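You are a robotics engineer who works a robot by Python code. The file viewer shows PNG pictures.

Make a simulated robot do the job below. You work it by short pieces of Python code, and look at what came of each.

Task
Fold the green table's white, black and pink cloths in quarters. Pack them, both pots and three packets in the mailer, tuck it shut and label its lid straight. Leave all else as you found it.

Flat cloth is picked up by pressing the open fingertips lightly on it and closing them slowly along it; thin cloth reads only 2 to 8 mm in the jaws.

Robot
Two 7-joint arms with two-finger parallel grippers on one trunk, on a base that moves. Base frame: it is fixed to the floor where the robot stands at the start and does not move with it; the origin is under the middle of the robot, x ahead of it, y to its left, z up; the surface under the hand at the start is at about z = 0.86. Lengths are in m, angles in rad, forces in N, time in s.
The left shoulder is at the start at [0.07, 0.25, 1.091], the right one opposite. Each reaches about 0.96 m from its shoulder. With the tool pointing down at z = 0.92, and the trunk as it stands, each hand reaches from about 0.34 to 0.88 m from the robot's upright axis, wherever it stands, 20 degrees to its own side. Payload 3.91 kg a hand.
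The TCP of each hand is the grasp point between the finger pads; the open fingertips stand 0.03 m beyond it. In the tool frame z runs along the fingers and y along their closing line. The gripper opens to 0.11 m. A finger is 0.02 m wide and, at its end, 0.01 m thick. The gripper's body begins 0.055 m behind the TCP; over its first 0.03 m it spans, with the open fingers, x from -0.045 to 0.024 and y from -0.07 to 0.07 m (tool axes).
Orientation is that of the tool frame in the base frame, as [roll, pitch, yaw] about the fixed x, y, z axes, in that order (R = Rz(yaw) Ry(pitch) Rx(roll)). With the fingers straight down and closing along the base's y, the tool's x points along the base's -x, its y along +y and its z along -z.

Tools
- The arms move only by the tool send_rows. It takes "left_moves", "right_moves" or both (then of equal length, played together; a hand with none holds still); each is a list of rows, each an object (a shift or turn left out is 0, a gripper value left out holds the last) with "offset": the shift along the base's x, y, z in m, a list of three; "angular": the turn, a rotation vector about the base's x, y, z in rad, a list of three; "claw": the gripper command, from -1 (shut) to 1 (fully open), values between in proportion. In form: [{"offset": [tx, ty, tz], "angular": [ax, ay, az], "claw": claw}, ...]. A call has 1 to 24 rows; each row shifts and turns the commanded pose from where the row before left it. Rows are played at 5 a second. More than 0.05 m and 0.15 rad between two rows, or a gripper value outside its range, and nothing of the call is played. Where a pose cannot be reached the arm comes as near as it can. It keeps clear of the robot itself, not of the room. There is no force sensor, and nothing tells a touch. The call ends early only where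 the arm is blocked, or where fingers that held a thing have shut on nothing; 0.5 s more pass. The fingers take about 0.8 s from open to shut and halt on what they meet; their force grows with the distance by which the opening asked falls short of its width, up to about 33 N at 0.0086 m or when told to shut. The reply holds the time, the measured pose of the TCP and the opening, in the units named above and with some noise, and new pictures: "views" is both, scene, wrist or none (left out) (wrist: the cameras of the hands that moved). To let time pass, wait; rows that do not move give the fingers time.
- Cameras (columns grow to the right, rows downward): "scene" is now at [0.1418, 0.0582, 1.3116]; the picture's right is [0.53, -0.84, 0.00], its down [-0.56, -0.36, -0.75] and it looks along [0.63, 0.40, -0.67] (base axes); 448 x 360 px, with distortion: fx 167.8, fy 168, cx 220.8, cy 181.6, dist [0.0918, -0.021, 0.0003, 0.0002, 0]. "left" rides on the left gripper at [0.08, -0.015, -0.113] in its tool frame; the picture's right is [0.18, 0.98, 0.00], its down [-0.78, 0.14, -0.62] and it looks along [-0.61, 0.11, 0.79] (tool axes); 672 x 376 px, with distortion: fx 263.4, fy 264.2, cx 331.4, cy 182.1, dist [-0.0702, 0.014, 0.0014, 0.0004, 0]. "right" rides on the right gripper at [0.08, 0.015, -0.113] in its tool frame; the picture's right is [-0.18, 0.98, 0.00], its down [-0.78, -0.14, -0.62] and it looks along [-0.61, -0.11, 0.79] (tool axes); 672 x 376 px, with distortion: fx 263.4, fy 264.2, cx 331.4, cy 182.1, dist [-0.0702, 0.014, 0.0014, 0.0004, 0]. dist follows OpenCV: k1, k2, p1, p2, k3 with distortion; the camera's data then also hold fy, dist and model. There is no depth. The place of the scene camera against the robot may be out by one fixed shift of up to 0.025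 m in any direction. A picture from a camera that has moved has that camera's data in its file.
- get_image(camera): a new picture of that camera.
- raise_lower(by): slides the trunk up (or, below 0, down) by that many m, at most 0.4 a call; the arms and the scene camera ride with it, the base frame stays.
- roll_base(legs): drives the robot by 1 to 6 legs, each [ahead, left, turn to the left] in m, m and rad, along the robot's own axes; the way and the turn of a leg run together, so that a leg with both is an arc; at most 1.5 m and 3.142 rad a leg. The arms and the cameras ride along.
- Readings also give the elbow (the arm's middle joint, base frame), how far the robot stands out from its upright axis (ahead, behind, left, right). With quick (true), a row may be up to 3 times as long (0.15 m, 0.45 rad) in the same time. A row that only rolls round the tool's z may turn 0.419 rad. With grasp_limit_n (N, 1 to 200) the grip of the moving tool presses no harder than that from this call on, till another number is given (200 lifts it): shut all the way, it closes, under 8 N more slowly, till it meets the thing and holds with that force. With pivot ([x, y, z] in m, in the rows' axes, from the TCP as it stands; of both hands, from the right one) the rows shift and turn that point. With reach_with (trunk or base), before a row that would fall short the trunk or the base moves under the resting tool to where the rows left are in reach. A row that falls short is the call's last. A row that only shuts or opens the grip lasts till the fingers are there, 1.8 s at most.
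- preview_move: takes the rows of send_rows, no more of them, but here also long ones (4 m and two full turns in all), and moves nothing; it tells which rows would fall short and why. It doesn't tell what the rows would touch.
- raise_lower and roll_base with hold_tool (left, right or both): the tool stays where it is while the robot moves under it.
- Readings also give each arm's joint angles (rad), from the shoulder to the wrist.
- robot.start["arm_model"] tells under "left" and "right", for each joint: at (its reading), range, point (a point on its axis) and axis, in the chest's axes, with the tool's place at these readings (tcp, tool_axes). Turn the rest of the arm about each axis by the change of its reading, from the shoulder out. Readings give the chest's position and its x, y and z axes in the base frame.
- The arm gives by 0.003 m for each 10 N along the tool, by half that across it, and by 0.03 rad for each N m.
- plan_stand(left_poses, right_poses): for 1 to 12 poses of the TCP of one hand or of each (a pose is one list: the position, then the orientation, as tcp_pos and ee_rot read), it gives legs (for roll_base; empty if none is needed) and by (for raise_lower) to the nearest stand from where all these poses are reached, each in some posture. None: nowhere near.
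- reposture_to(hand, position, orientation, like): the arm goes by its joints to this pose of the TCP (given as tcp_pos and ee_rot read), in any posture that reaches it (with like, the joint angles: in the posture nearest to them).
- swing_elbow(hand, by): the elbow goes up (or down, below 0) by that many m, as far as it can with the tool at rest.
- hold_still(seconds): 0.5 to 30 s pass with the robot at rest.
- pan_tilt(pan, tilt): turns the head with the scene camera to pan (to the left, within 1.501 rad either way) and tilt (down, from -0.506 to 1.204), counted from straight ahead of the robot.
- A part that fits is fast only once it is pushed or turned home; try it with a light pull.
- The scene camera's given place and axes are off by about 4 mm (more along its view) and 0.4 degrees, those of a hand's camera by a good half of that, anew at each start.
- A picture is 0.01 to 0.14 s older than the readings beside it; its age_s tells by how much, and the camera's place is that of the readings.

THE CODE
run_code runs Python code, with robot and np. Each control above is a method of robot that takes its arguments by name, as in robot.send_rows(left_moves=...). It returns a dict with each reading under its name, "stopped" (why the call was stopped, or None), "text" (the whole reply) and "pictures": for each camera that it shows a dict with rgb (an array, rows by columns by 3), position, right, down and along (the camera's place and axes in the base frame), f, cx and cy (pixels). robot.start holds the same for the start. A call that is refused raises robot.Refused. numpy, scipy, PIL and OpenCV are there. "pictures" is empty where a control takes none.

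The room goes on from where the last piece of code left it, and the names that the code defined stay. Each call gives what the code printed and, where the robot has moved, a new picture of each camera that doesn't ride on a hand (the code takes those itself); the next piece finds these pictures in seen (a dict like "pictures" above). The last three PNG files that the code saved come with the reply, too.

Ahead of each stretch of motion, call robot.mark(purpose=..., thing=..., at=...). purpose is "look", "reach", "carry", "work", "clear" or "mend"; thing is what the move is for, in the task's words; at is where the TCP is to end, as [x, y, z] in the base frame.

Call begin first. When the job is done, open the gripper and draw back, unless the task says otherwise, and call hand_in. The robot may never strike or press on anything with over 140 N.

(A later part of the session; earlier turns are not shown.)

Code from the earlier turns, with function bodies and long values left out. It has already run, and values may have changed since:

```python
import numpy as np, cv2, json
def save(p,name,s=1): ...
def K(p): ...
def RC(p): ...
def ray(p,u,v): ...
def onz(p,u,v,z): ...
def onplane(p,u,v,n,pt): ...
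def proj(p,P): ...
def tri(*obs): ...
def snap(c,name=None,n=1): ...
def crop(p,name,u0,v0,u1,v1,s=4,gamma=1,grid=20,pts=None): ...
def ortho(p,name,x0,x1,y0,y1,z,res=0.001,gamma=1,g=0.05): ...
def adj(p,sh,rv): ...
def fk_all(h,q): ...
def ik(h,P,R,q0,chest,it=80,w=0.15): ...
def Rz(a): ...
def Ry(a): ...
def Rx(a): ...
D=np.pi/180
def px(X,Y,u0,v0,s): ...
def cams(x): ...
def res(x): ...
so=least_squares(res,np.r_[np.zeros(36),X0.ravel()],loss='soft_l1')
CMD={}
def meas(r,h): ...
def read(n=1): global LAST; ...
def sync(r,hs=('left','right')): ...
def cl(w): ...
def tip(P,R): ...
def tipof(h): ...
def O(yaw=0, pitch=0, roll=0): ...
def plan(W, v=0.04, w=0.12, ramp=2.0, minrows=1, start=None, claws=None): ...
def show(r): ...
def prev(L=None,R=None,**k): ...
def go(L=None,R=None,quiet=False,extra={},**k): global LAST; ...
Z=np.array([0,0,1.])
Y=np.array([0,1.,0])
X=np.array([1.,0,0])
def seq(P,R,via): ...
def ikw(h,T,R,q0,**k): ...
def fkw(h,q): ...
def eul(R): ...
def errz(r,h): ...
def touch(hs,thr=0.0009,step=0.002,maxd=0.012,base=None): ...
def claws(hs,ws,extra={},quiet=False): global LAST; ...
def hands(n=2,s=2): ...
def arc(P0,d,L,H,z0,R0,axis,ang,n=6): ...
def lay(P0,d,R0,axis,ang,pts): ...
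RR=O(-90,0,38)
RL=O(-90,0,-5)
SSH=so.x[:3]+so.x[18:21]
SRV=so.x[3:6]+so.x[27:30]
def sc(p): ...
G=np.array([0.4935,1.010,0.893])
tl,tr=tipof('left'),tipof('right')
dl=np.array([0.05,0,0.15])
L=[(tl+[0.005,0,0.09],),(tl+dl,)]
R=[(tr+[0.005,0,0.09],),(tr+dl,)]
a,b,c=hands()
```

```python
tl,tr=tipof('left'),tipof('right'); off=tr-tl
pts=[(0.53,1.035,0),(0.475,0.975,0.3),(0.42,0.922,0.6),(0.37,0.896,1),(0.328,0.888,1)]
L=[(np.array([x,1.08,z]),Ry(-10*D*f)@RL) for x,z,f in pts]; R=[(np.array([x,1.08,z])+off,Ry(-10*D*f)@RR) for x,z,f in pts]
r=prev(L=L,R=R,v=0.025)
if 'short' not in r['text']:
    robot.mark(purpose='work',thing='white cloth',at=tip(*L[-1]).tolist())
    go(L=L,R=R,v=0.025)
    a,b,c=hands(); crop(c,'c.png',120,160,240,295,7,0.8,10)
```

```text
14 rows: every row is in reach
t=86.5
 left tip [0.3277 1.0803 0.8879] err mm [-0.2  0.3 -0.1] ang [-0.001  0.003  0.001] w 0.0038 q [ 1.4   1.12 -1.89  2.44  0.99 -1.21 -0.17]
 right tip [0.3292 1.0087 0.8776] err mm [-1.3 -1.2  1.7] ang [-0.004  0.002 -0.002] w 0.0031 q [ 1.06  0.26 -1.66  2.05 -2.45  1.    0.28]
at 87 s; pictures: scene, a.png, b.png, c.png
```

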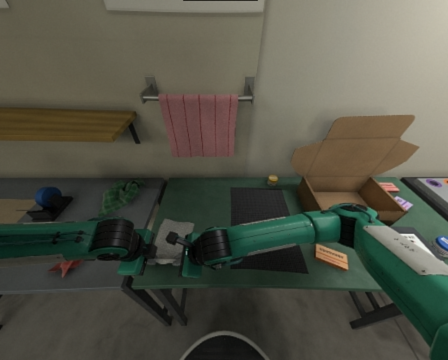

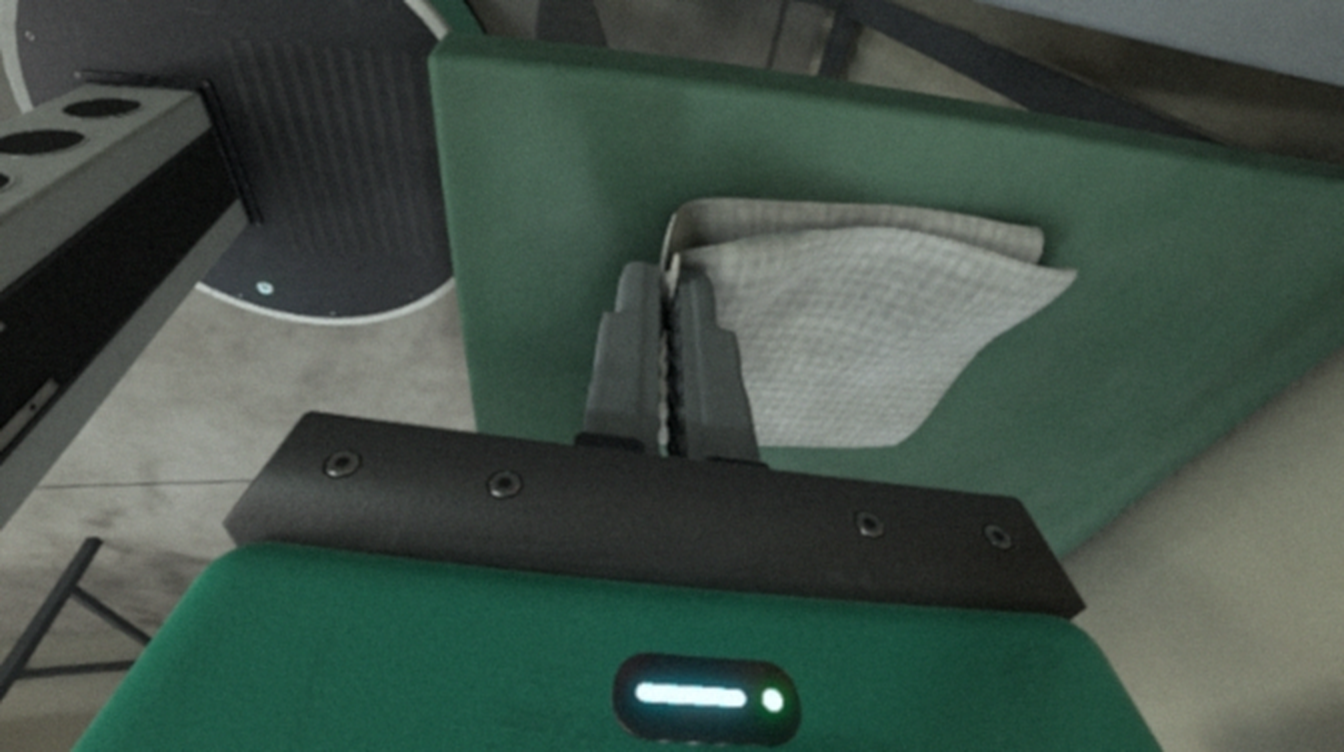

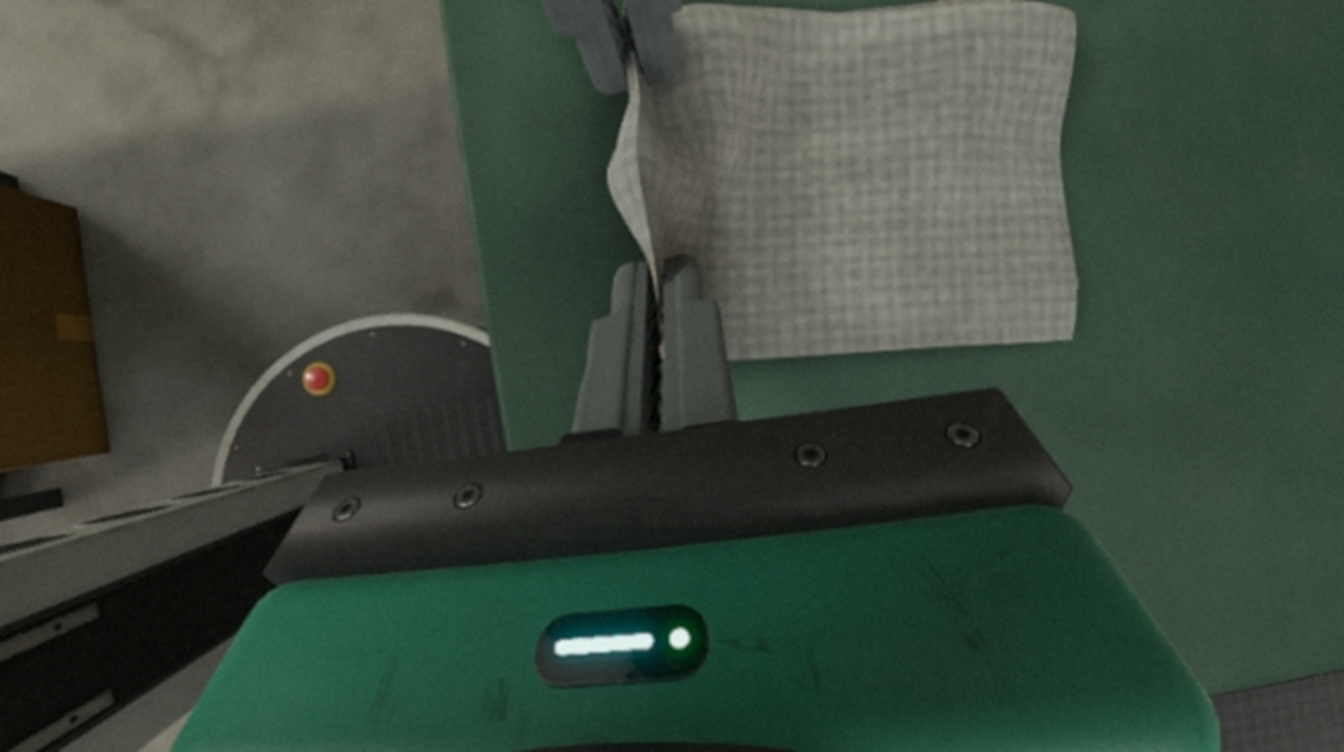

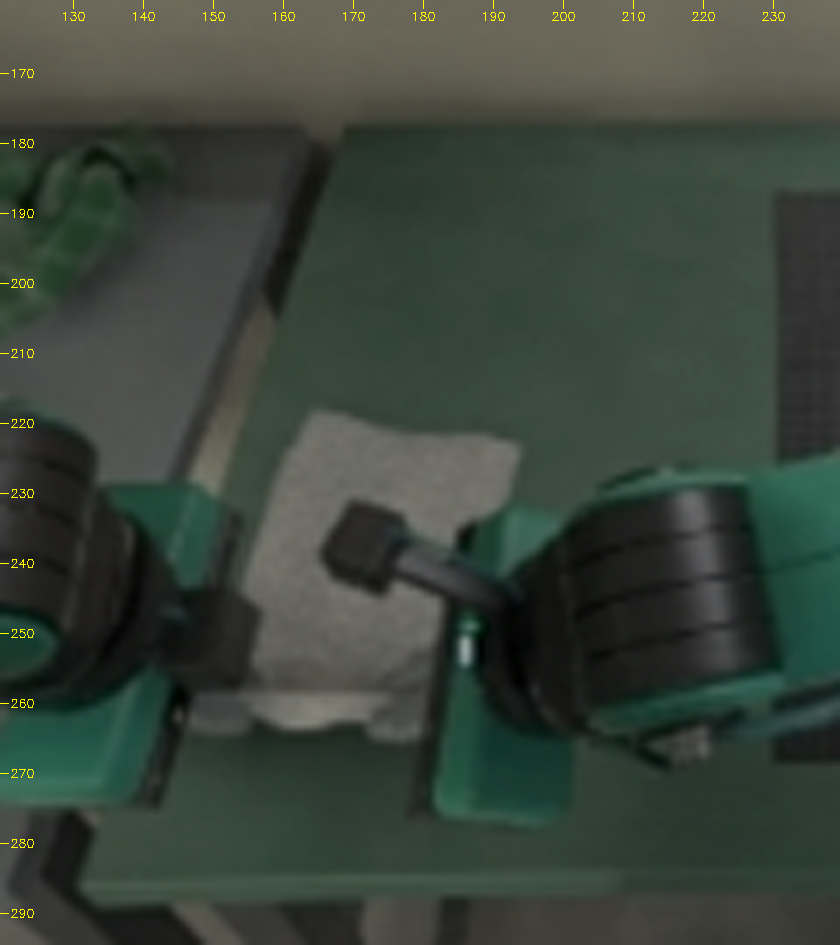

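```python
tl,tr=tipof('left'),tipof('right')
robot.mark(purpose='clear',thing='white cloth',at=(CMD['left'][0]+[-0.015,0,0.045]).tolist())
claws(['left','right'],[0.02,0.04],quiet=True)
Rn=O(0); Rf=O(0,35)
N_=np.array([0.346,0.704,0]); F_=np.array([0.645,0.698,0])
L=[(tl+[-0.015,0,0.04],),([0.33,1.0,0.95],O(-55,3,0),0.05),([0.345,0.82,0.935],O(-15)),(N_+0.905*Z,Rn)]
R=[(tr+[-0.015,-0.01,0.045],),([0.42,0.86,0.95],O(-55,15,25),0.05),([0.57,0.73,0.935],O(-15,30,5)),(F_+0.90*Z,Rf)]
r=prev(L=L,R=R)
robot.mark(purpose='reach',thing='black cloth',at=tip(*L[-1]).tolist())
go(L=L,R=R,v=[0.02,0.045,0.045,0.035])
a,b,c=hands(); crop(c,'c.png',130,190,220,290,9,0.8,10)
```

```text
20 rows: every row is in reach
t=92.8
 left tip [0.3457 0.7049 0.9049] err mm [-0.2  0.9 -0.1] ang [-0.002  0.003  0.   ] w 0.0499 q [ 1.32 -0.01 -1.65  1.79  1.31 -1.55  1.79]
 right tip [0.6442 0.6964 0.9007] err mm [-0.8 -1.5  0.7] ang [-0.003  0.002 -0.004] w 0.0502 q [ 1.66  0.55 -2.1   1.76 -2.3   0.98 -1.55]
at 93 s; pictures: scene, a.png, b.png, c.png
```

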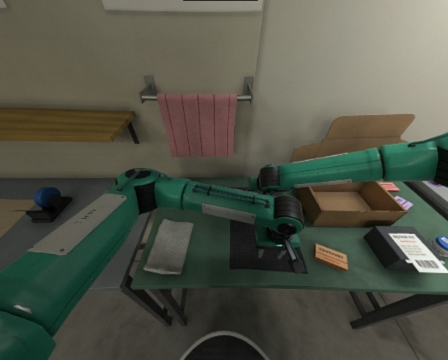

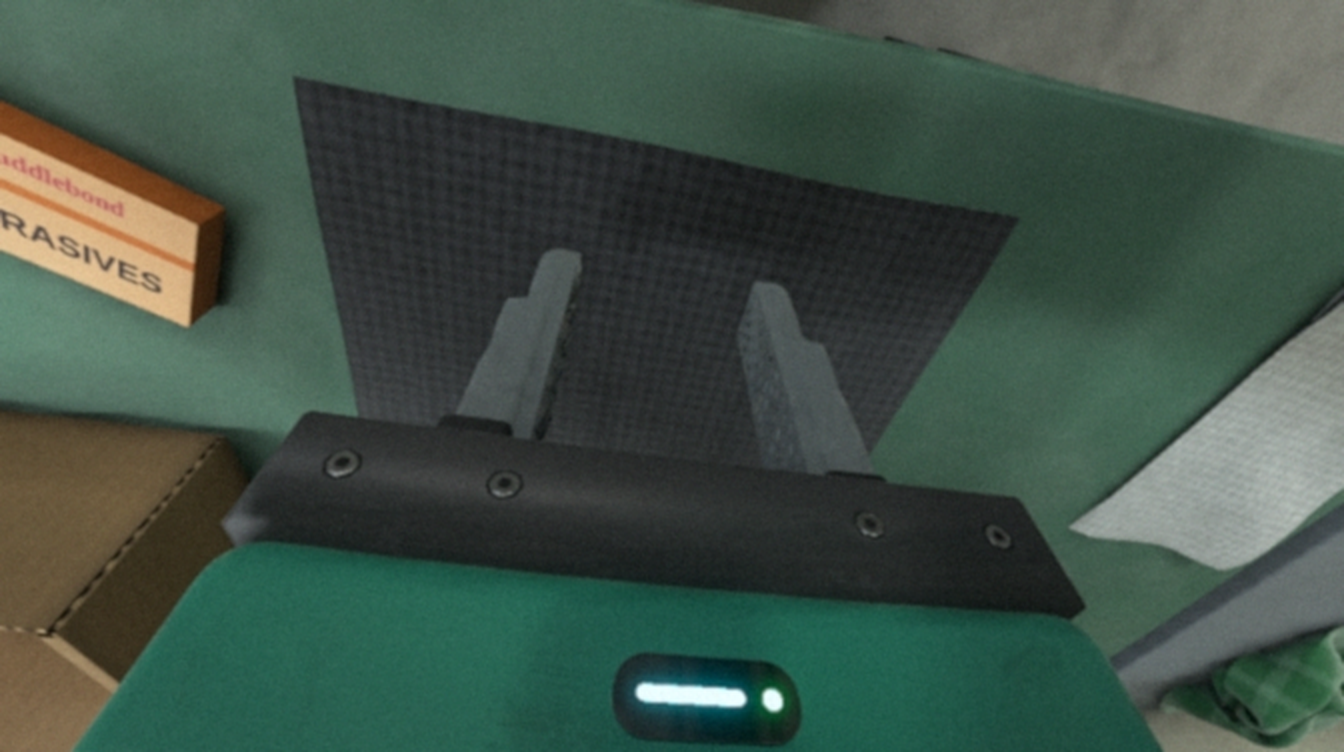

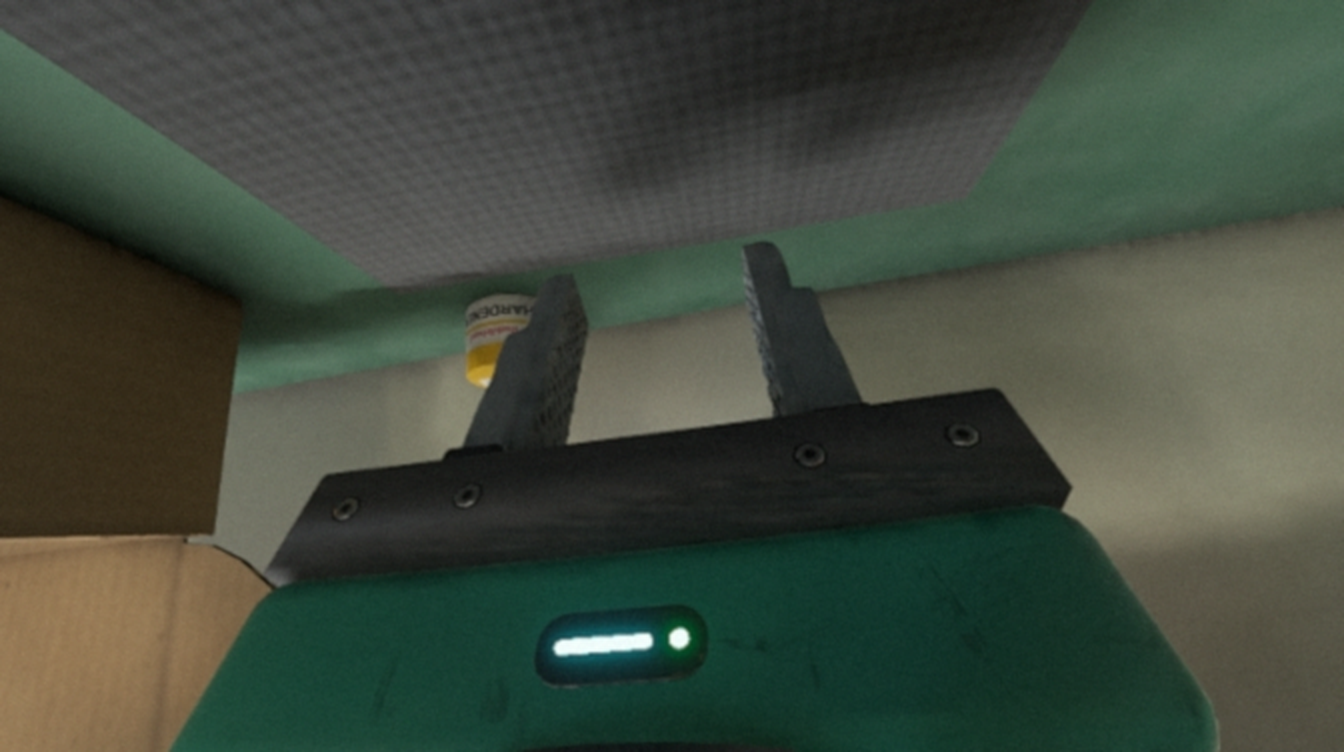

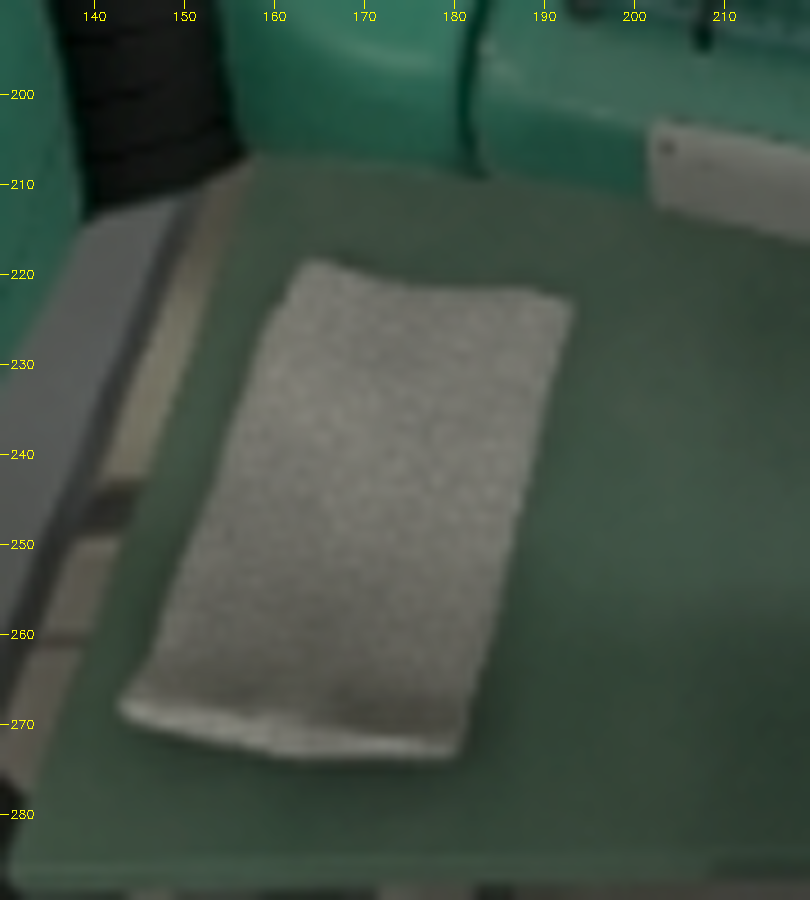

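```python
mids=[]
for p,u,v,z in [(a,(294,77),(1020,218),0.864),(b,(386,288),(967,199),0.859)]:
    A=onz(p,*px(*u,0,0,2),z);B=onz(p,*px(*v,0,0,2),z); print(A,B,(A+B)/2,np.linalg.norm(A-B)); mids.append((A+B)/2)
def midline(mids,dn=0.035,df=0.045):
    u=mids[1]-mids[0]; u[2]=0; u/=np.linalg.norm(u)
    N=mids[0]+dn*u; Ff=mids[1]-df*u; N[2]=Ff[2]=0; return N,Ff+[0.001,0.0013,0],np.degrees(np.arctan2(u[1],u[0]))
N_,F_,ang=midline(mids); print(N_,F_,ang)
Rn=O(ang); Rf=Rz(ang*D)@O(0,35)
robot.mark(purpose='reach',thing='black cloth',at=tip(N_+0.863*Z,Rn).tolist())
go(L=[(N_+0.88*Z,Rn),(N_+0.8655*Z,Rn)],R=[(F_+0.879*Z,Rf),(F_+0.8645*Z,Rf)],v=[0.015,0.01])
touch(['left','right'],base={'left':0,'right':0.0008},thr=0.0011)
```

```text
[0.3121 0.5777 0.864 ] [0.3142 0.8335 0.864 ] [0.3131 0.7056 0.864 ] 0.255829879932623
[0.6845 0.5701 0.859 ] [0.6914 0.8182 0.859 ] [0.688  0.6942 0.859 ] 0.24827910573404244
[0.3481 0.7045 0.    ] [0.644  0.6968 0.    ] -1.7438678300307149
t=94.2
 left tip [0.3482 0.7048 0.8654] err mm [-0.   0.3 -0.1] ang [ 0.001 -0.003  0.001] w 0.0499 q [ 1.27 -0.01 -1.71  1.74  1.24 -1.5   1.74]
 right tip [0.6425 0.6955 0.8654] err mm [-1.6 -1.4  0.8] ang [ 0.    -0.005  0.004] w 0.0502 q [ 1.58  0.53 -2.12  1.72 -2.38  0.96 -1.48]
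left cmd 0.8635 err 1.7 right cmd 0.8625 err 0.9
left cmd 0.8635 err 1.7 right cmd 0.8605 err 2.8
t=95.3
 left tip [0.3481 0.7048 0.8652] err mm [-0.1  0.4  1.7] ang [-0.002 -0.003  0.001] w 0.0499 q [ 1.27 -0.01 -1.71  1.74  1.24 -1.49  1.74]
 right tip [0.6424 0.6955 0.8642] err mm [-1.8 -1.3  3.6] ang [-0.001 -0.007  0.005] w 0.0502 q [ 1.58  0.53 -2.12  1.71 -2.39  0.96 -1.48]
at 95 s; pictures: scene
```

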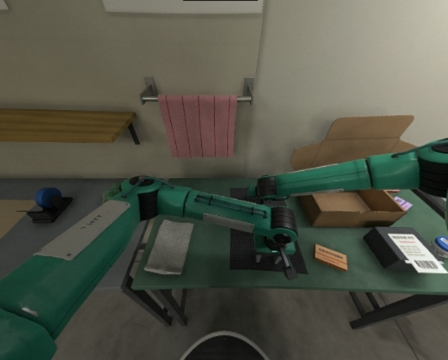

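```python
robot.mark(purpose='work',thing='black cloth',at=CMD['left'][0].tolist())
r=claws(['left','right'],[0.043,0.036,0.029,0.022,0.015,0.0])
def firstfold(N_,F_,ang,Rn,Rf,thing,s0=0.0):
    d=Rz(ang*D)@Y
    pts=[(s0*0.3,0.93,0),(s0,0.988,0),(s0+0.04,0.965,0.2),(s0+0.085,0.915,0.6),(s0+0.125,0.884,1),(s0+0.165,0.875,1)]
    La=lay(N_,d,Rn,X,-10,pts); Ra=lay(F_,d,Rf,X,-10,pts)
    r=prev(L=La,R=Ra,v=0.022)
    if 'short' not in r['text']:
        robot.mark(purpose='work',thing=thing,at=tip(*La[-1]).tolist())
        go(L=La,R=Ra,v=0.022)
if min(r['left_grip_width'],r['right_grip_width'])>0.0012:
    firstfold(N_,F_,ang,Rn,Rf,'black cloth')
a,b,c=hands()
```

```text
t=97.5
 left tip [0.3479 0.7044 0.8652] err mm [-0.3 -0.   1.7] ang [-0.004 -0.004  0.001] w 0.0022 q [ 1.27 -0.01 -1.71  1.74  1.24 -1.49  1.74]
 right tip [0.6425 0.6956 0.864 ] err mm [-1.7 -1.2  3.4] ang [-0.002 -0.007  0.002] w 0.0019 q [ 1.58  0.53 -2.12  1.71 -2.39  0.96 -1.48]
18 rows: every row is in reach
t=102.3
 left tip [0.3529 0.87   0.8741] err mm [-0.2  0.7 -0.9] ang [-0.002  0.002  0.   ] w 0.0022 q [ 1.23  0.52 -1.66  2.14  1.17 -1.34  1.58]
 right tip [0.648  0.8599 0.8755] err mm [-1.  -1.8  0.5] ang [ 0.    -0.    -0.001] w 0.0019 q [ 1.57  0.08 -2.08  1.43 -2.19  1.2  -1.51]
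at 102 s; pictures: scene, a.png, b.png
```

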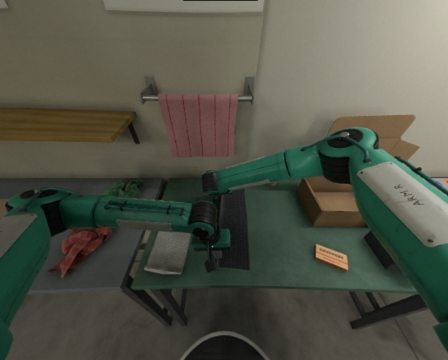

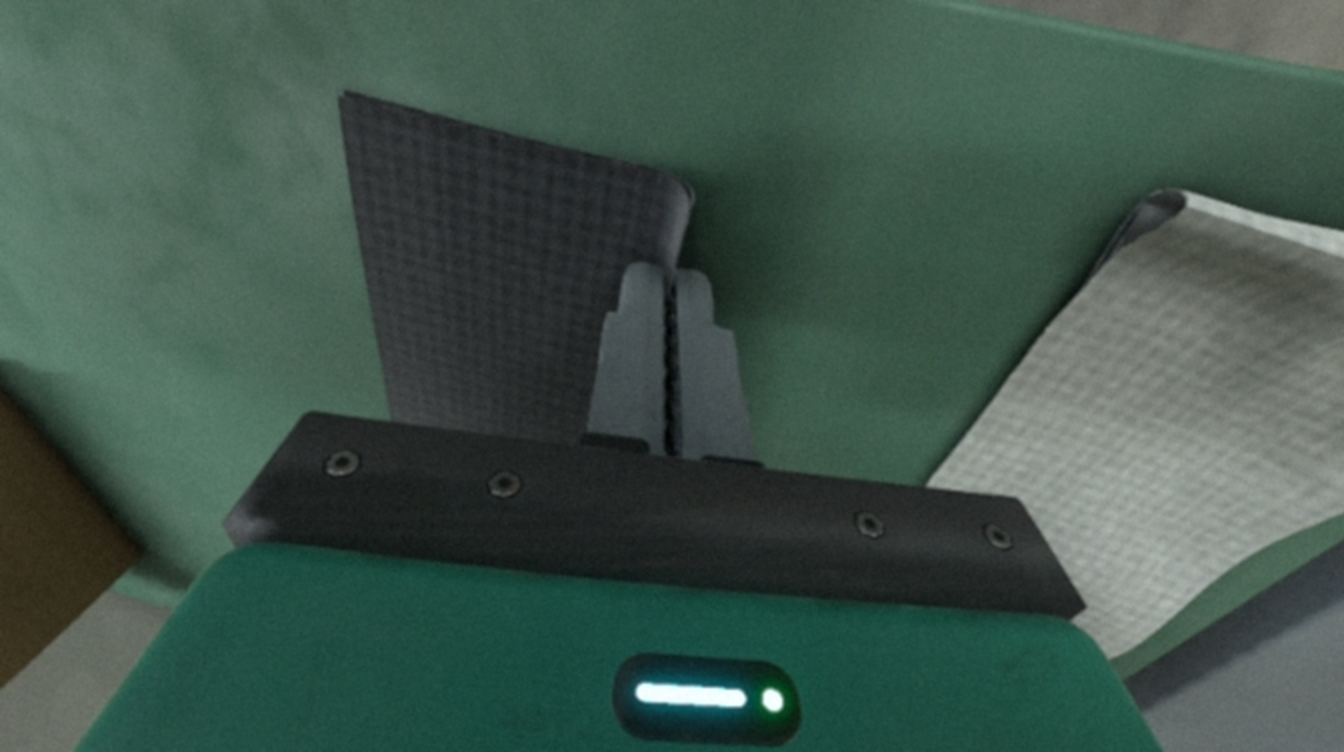

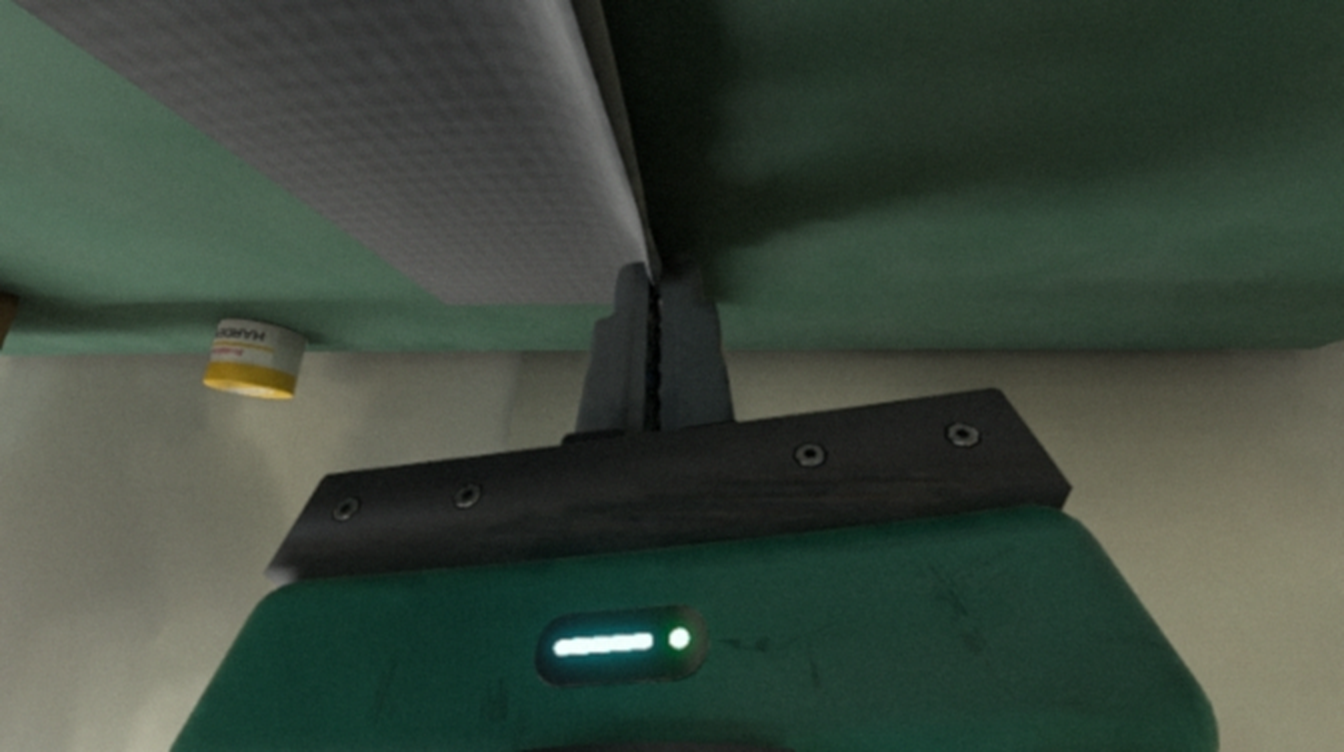

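```python
def to_second(ang,thing):
    tl,tr=tipof('left'),tipof('right'); m=(tl+tr)/2+[0.004,0,0]
    robot.mark(purpose='clear',thing=thing,at=(CMD['left'][0]+0.035*Z).tolist())
    claws(['left','right'],[0.018,0.035],quiet=True)
    RL=O(-90+ang,0,-6); RR=O(-90+ang,0,38)
    L=[(tl+[0,0.004,0.03],),([0.39,m[1]+0.015,0.925],O(-35,0,-5),0.05),([0.47,m[1]+0.015,0.925],O(-75,0,-6),0.06),([m[0],m[1]+0.01,0.92],RL,0.06)]
    R=[(tr+[0,0.002,0.03],),([0.61,m[1]-0.10,0.925],O(-20,25,15),0.05),([0.54,m[1]-0.12,0.925],O(-65,8,32),0.06),([m[0],m[1]-0.10,0.925],RR,0.068)]
    r=prev(L=L,R=R)
    robot.mark(purpose='reach',thing=thing,at=tip(*L[-1][:2]).tolist())
    go(L=L,R=R,v=[0.02,0.04,0.04,0.03])
to_second(ang,'black cloth')
a,b,c=hands(); ortho(a,'c.png',0.25,0.78,0.68,0.97,0.866,0.0005,0.7)
```

```text
21 rows: every row is in reach
t=108.7
 left tip [0.505  0.8768 0.9187] err mm [-0.1  1.1 -1.2] ang [ 0.006 -0.001  0.005] w 0.0612 q [ 1.44  0.44 -1.67  1.73  1.45 -1.34 -0.31]
 right tip [0.5037 0.7642 0.9253] err mm [-1.4 -1.3  0.4] ang [-0.003  0.001 -0.001] w 0.0679 q [ 1.39  0.81 -1.7   1.86 -1.37  0.79 -0.64]
at 109 s; pictures: scene, a.png, b.png, c.png
```

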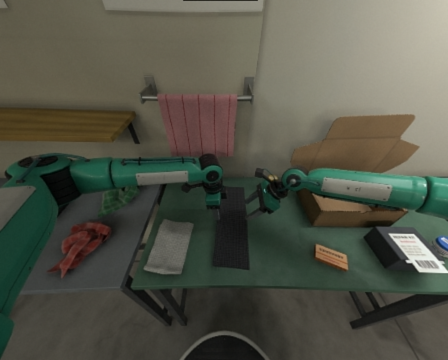

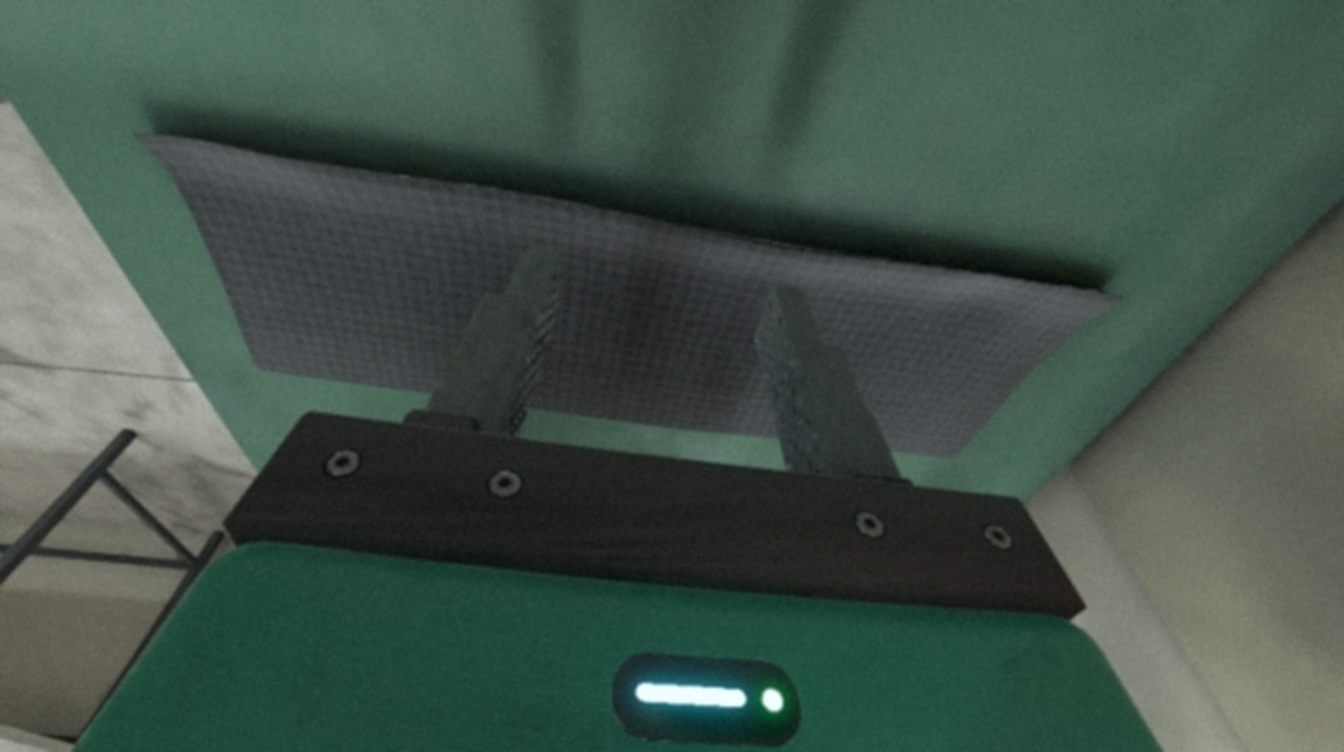

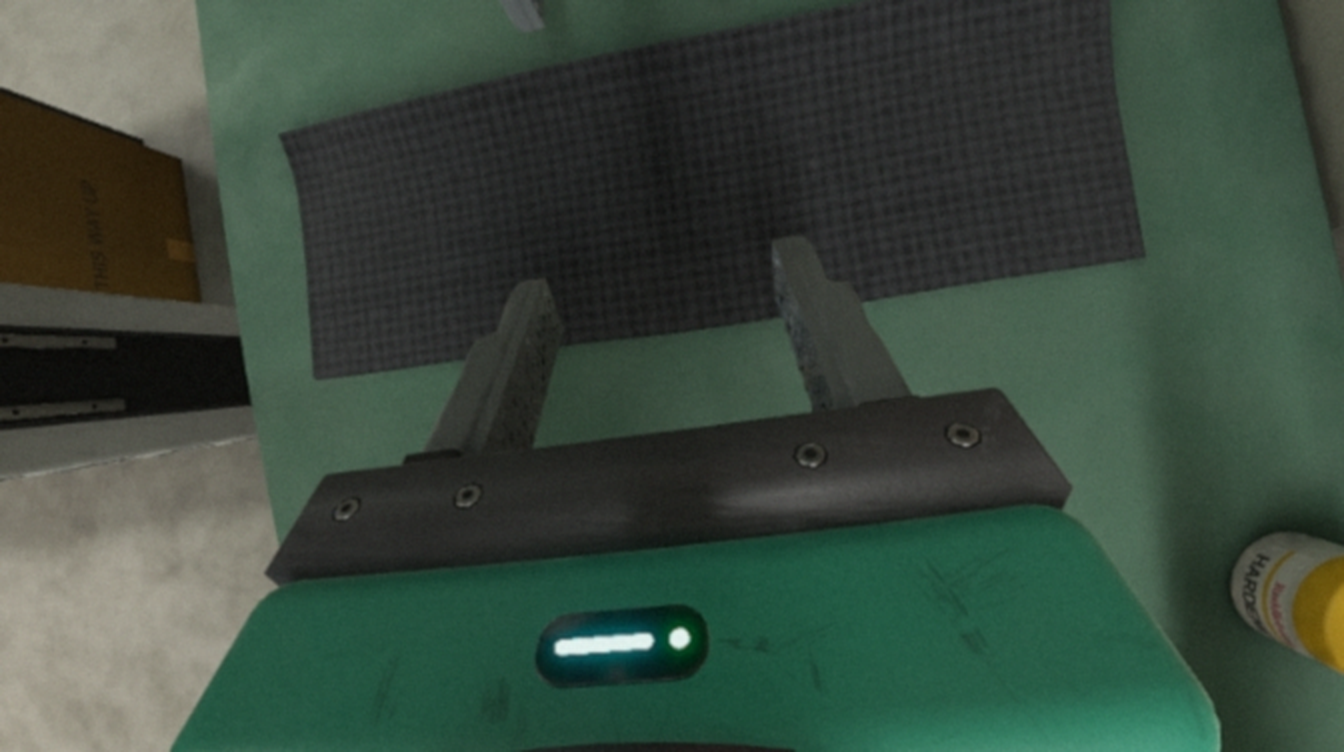

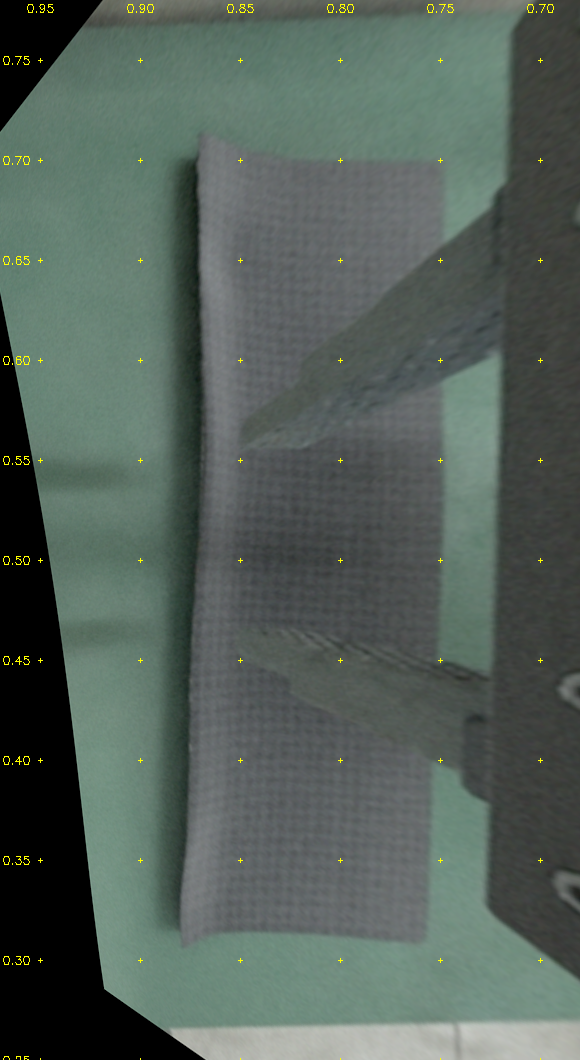

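```python
def tent(C_,ang,thing):
    RL=O(-90+ang,0,0)
    robot.mark(purpose='reach',thing=thing,at=tip(C_+0.865*Z,RL).tolist())
    go(L=[(C_+0.89*Z,RL,0.06),(C_+0.8645*Z,RL)],v=[0.02,0.008])
    robot.mark(purpose='work',thing=thing,at=CMD['left'][0].tolist())
    r=claws(['left'],[0.051,0.042,0.033,0.024,0.015,0.0])
    if r['left_grip_width']>0.003:
        RL=O(-90+ang,0,-5)
        robot.mark(purpose='work',thing=thing,at=tip(C_+0.91*Z,RL).tolist())
        go(L=[(C_+0.91*Z,RL)],v=0.012)
    return RL
C_=np.array([0.5075,0.863,0])
RL=tent(C_,-1.5,'black cloth')
a,b,c=hands(); crop(c,'c.png',190,170,290,285,9,0.6,10)
```

```text
t=110.3
 left tip [0.5075 0.8642 0.8666] err mm [0.  1.2 2.1] ang [-0.001  0.001 -0.004] w 0.0583 q [ 1.4   0.33 -1.75  1.63  1.39 -1.35 -0.29]
 right tip [0.5035 0.7639 0.926 ] err mm [-1.6 -1.6  1.1] ang [-0.003 -0.001 -0.001] w 0.0679 q [ 1.38  0.81 -1.7   1.85 -1.37  0.79 -0.64]
t=116.9
 left tip [0.5079 0.8636 0.8671] err mm [0.4 0.7 2.6] ang [-0.003  0.001 -0.006] w 0.0082 q [ 1.4   0.33 -1.75  1.63  1.39 -1.35 -0.3 ]
 right tip [0.504  0.764  0.9258] err mm [-1.2 -1.5  0.9] ang [-0.003 -0.001 -0.002] w 0.0679 q [ 1.39  0.81 -1.7   1.85 -1.37  0.79 -0.64]
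t=118.4
 left tip [0.5069 0.864  0.9092] err mm [-0.6  0.9 -0.8] ang [ 0.003 -0.001 -0.003] w 0.0034 q [ 1.43  0.39 -1.68  1.7   1.44 -1.35 -0.3 ]
 right tip [0.504  0.764  0.9258] err mm [-1.1 -1.5  0.9] ang [-0.003  0.001 -0.001] w 0.0679 q [ 1.39  0.81 -1.7   1.85 -1.37  0.79 -0.64]
at 119 s; pictures: scene, a.png, b.png, c.png
```

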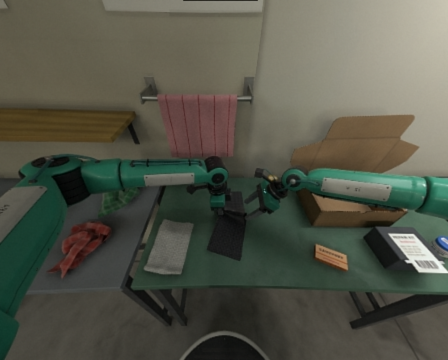

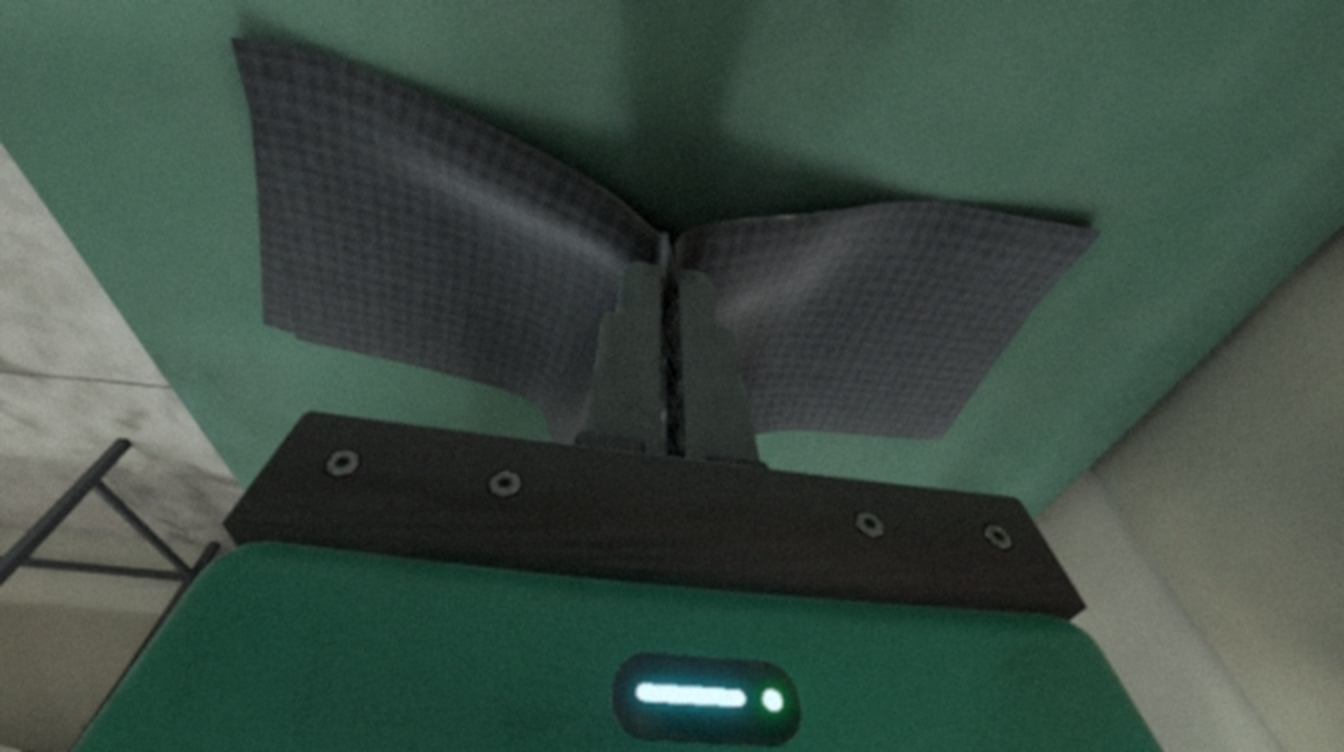

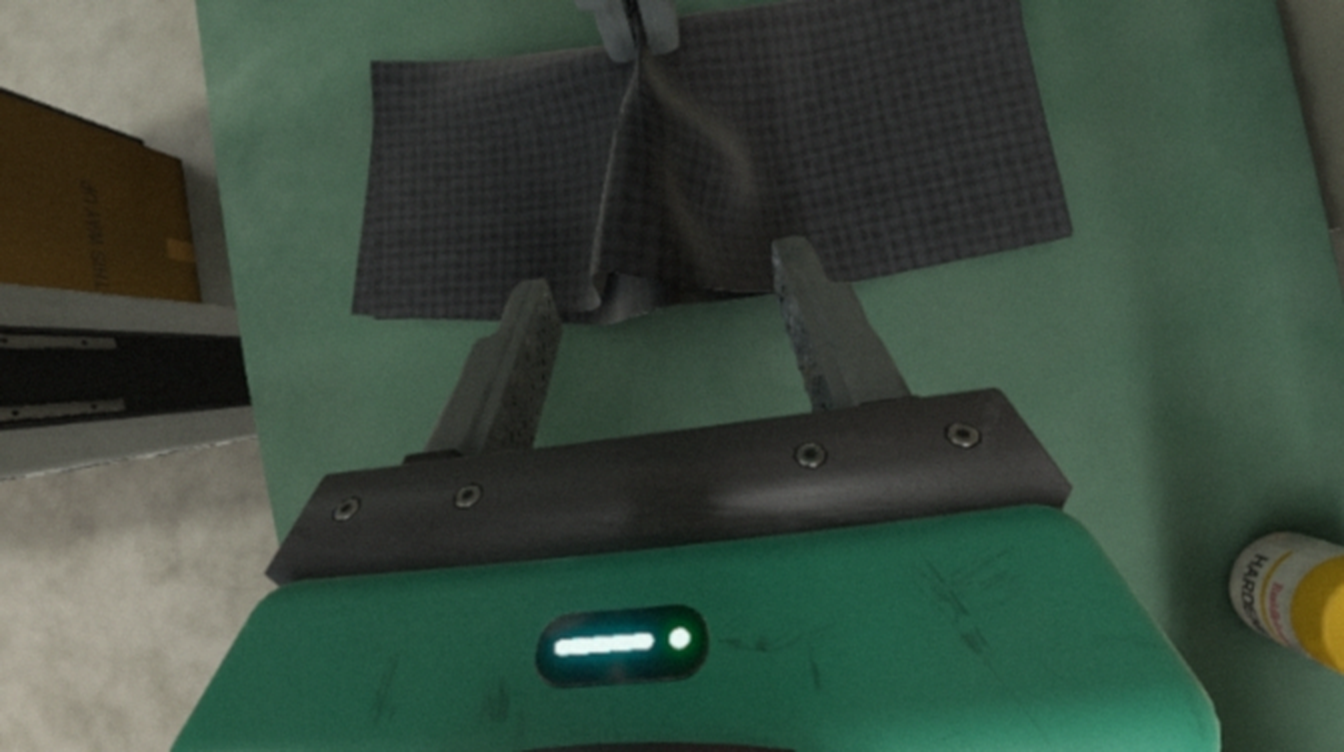

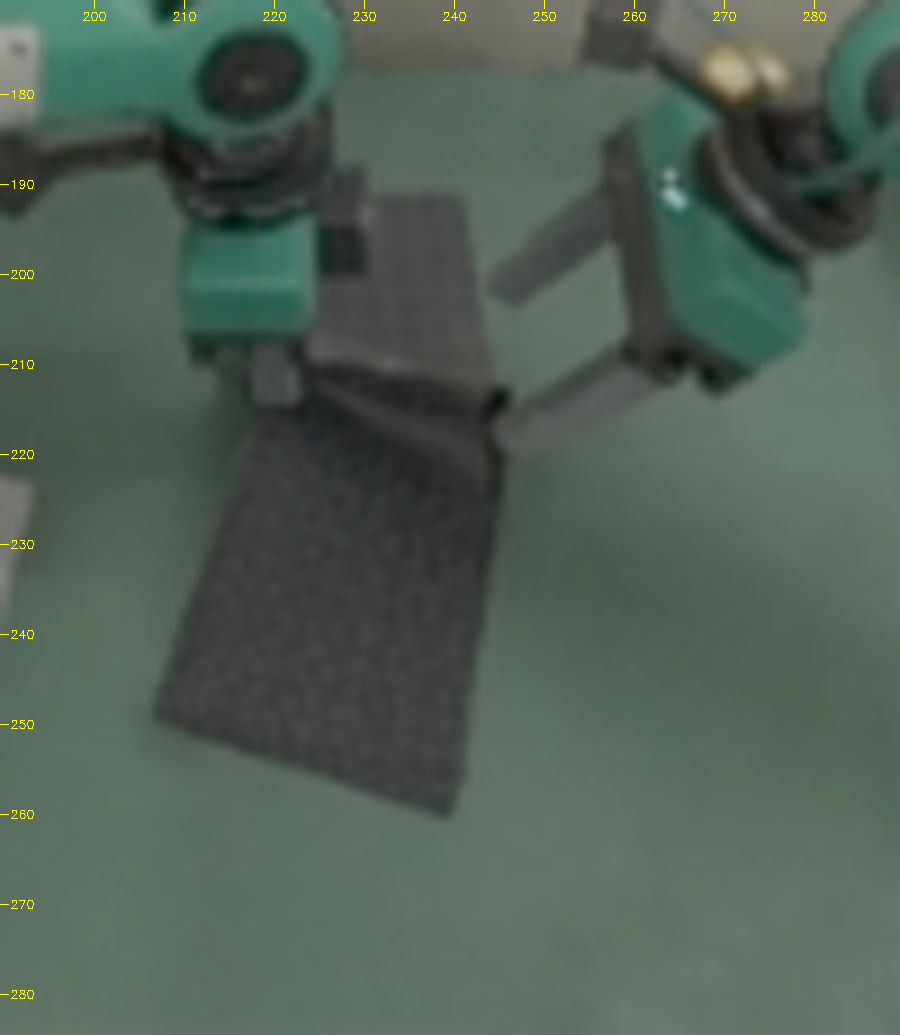

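```python
b=snap('right','r',10)
crop(b,'a.png',250,10,410,180,6,0.5,20); crop(c,'b.png',215,195,260,235,20,0.5,5)
```

```text
at 119 s; pictures: a.png, b.png
```

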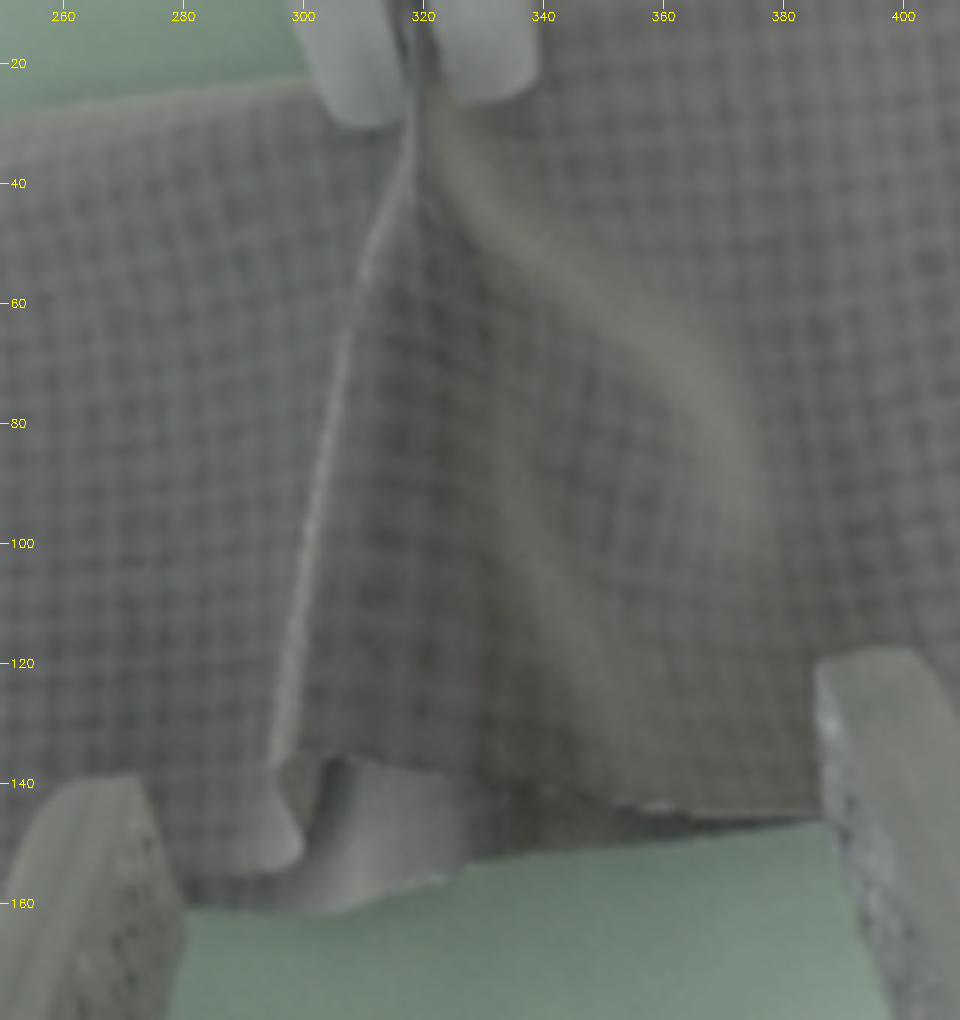

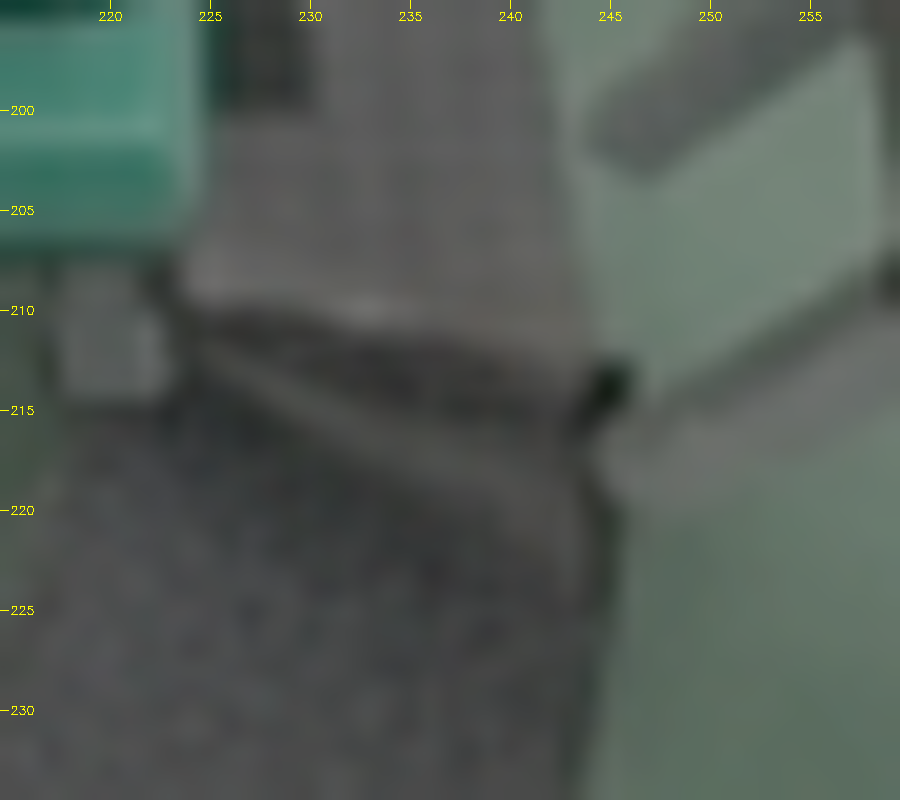

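```python
for uv in [(353,314),(376,318),(1073,235),(371,61)]: print(onz(b,*px(*uv,0,0,2),0.861))
print(tri((b,297,137),(sc(c),243.5,222)))
for z in [0.87,0.88,0.89,0.9]: print(onz(b,297,137,z),onz(b,308,161,z))
```

```text
[0.347  0.7913 0.861 ]
[0.3591 0.7871 0.861 ]
[0.6674 0.7665 0.861 ]
[0.3748 0.9116 0.861 ]
(array([0.4743, 0.7772, 0.8906]), [0.0030212609124820318, 0.0030212609124820595])
[0.4705 0.7843 0.87  ] [0.4765 0.7625 0.87  ]
[0.4728 0.7822 0.88  ] [0.4786 0.7615 0.88  ]
[0.4752 0.7802 0.89  ] [0.4806 0.7604 0.89  ]
[0.4775 0.7781 0.9   ] [0.4827 0.7594 0.9   ]
at 119 s; pictures: none, as the robot has not moved
```

```python
RR=O(-92,0,38); G=np.array([0.510,0.797,0.872])
robot.mark(purpose='reach',thing='black cloth',at=tip(G,RR).tolist())
go(R=[([0.508,0.778,0.905],RR,0.1),(G,RR,0.1)],v=0.012,quiet=True)
claws(['right'],[0.085,0.07,0.055,0.041,0.028,0.015,0.0])
a,b,c=hands()
```

```text
t=124.2
 left tip [0.5069 0.8642 0.9092] err mm [-0.6  1.1 -0.8] ang [ 0.003 -0.001 -0.003] w 0.0034 q [ 1.43  0.39 -1.68  1.7   1.44 -1.35 -0.3 ]
 right tip [0.5091 0.7953 0.8729] err mm [-0.7 -1.7  0.9] ang [0.    0.002 0.006] w 0.0036 q [ 1.3   0.71 -1.72  1.76 -1.43  0.72 -0.65]
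at 124 s; pictures: scene, a.png, b.png
```

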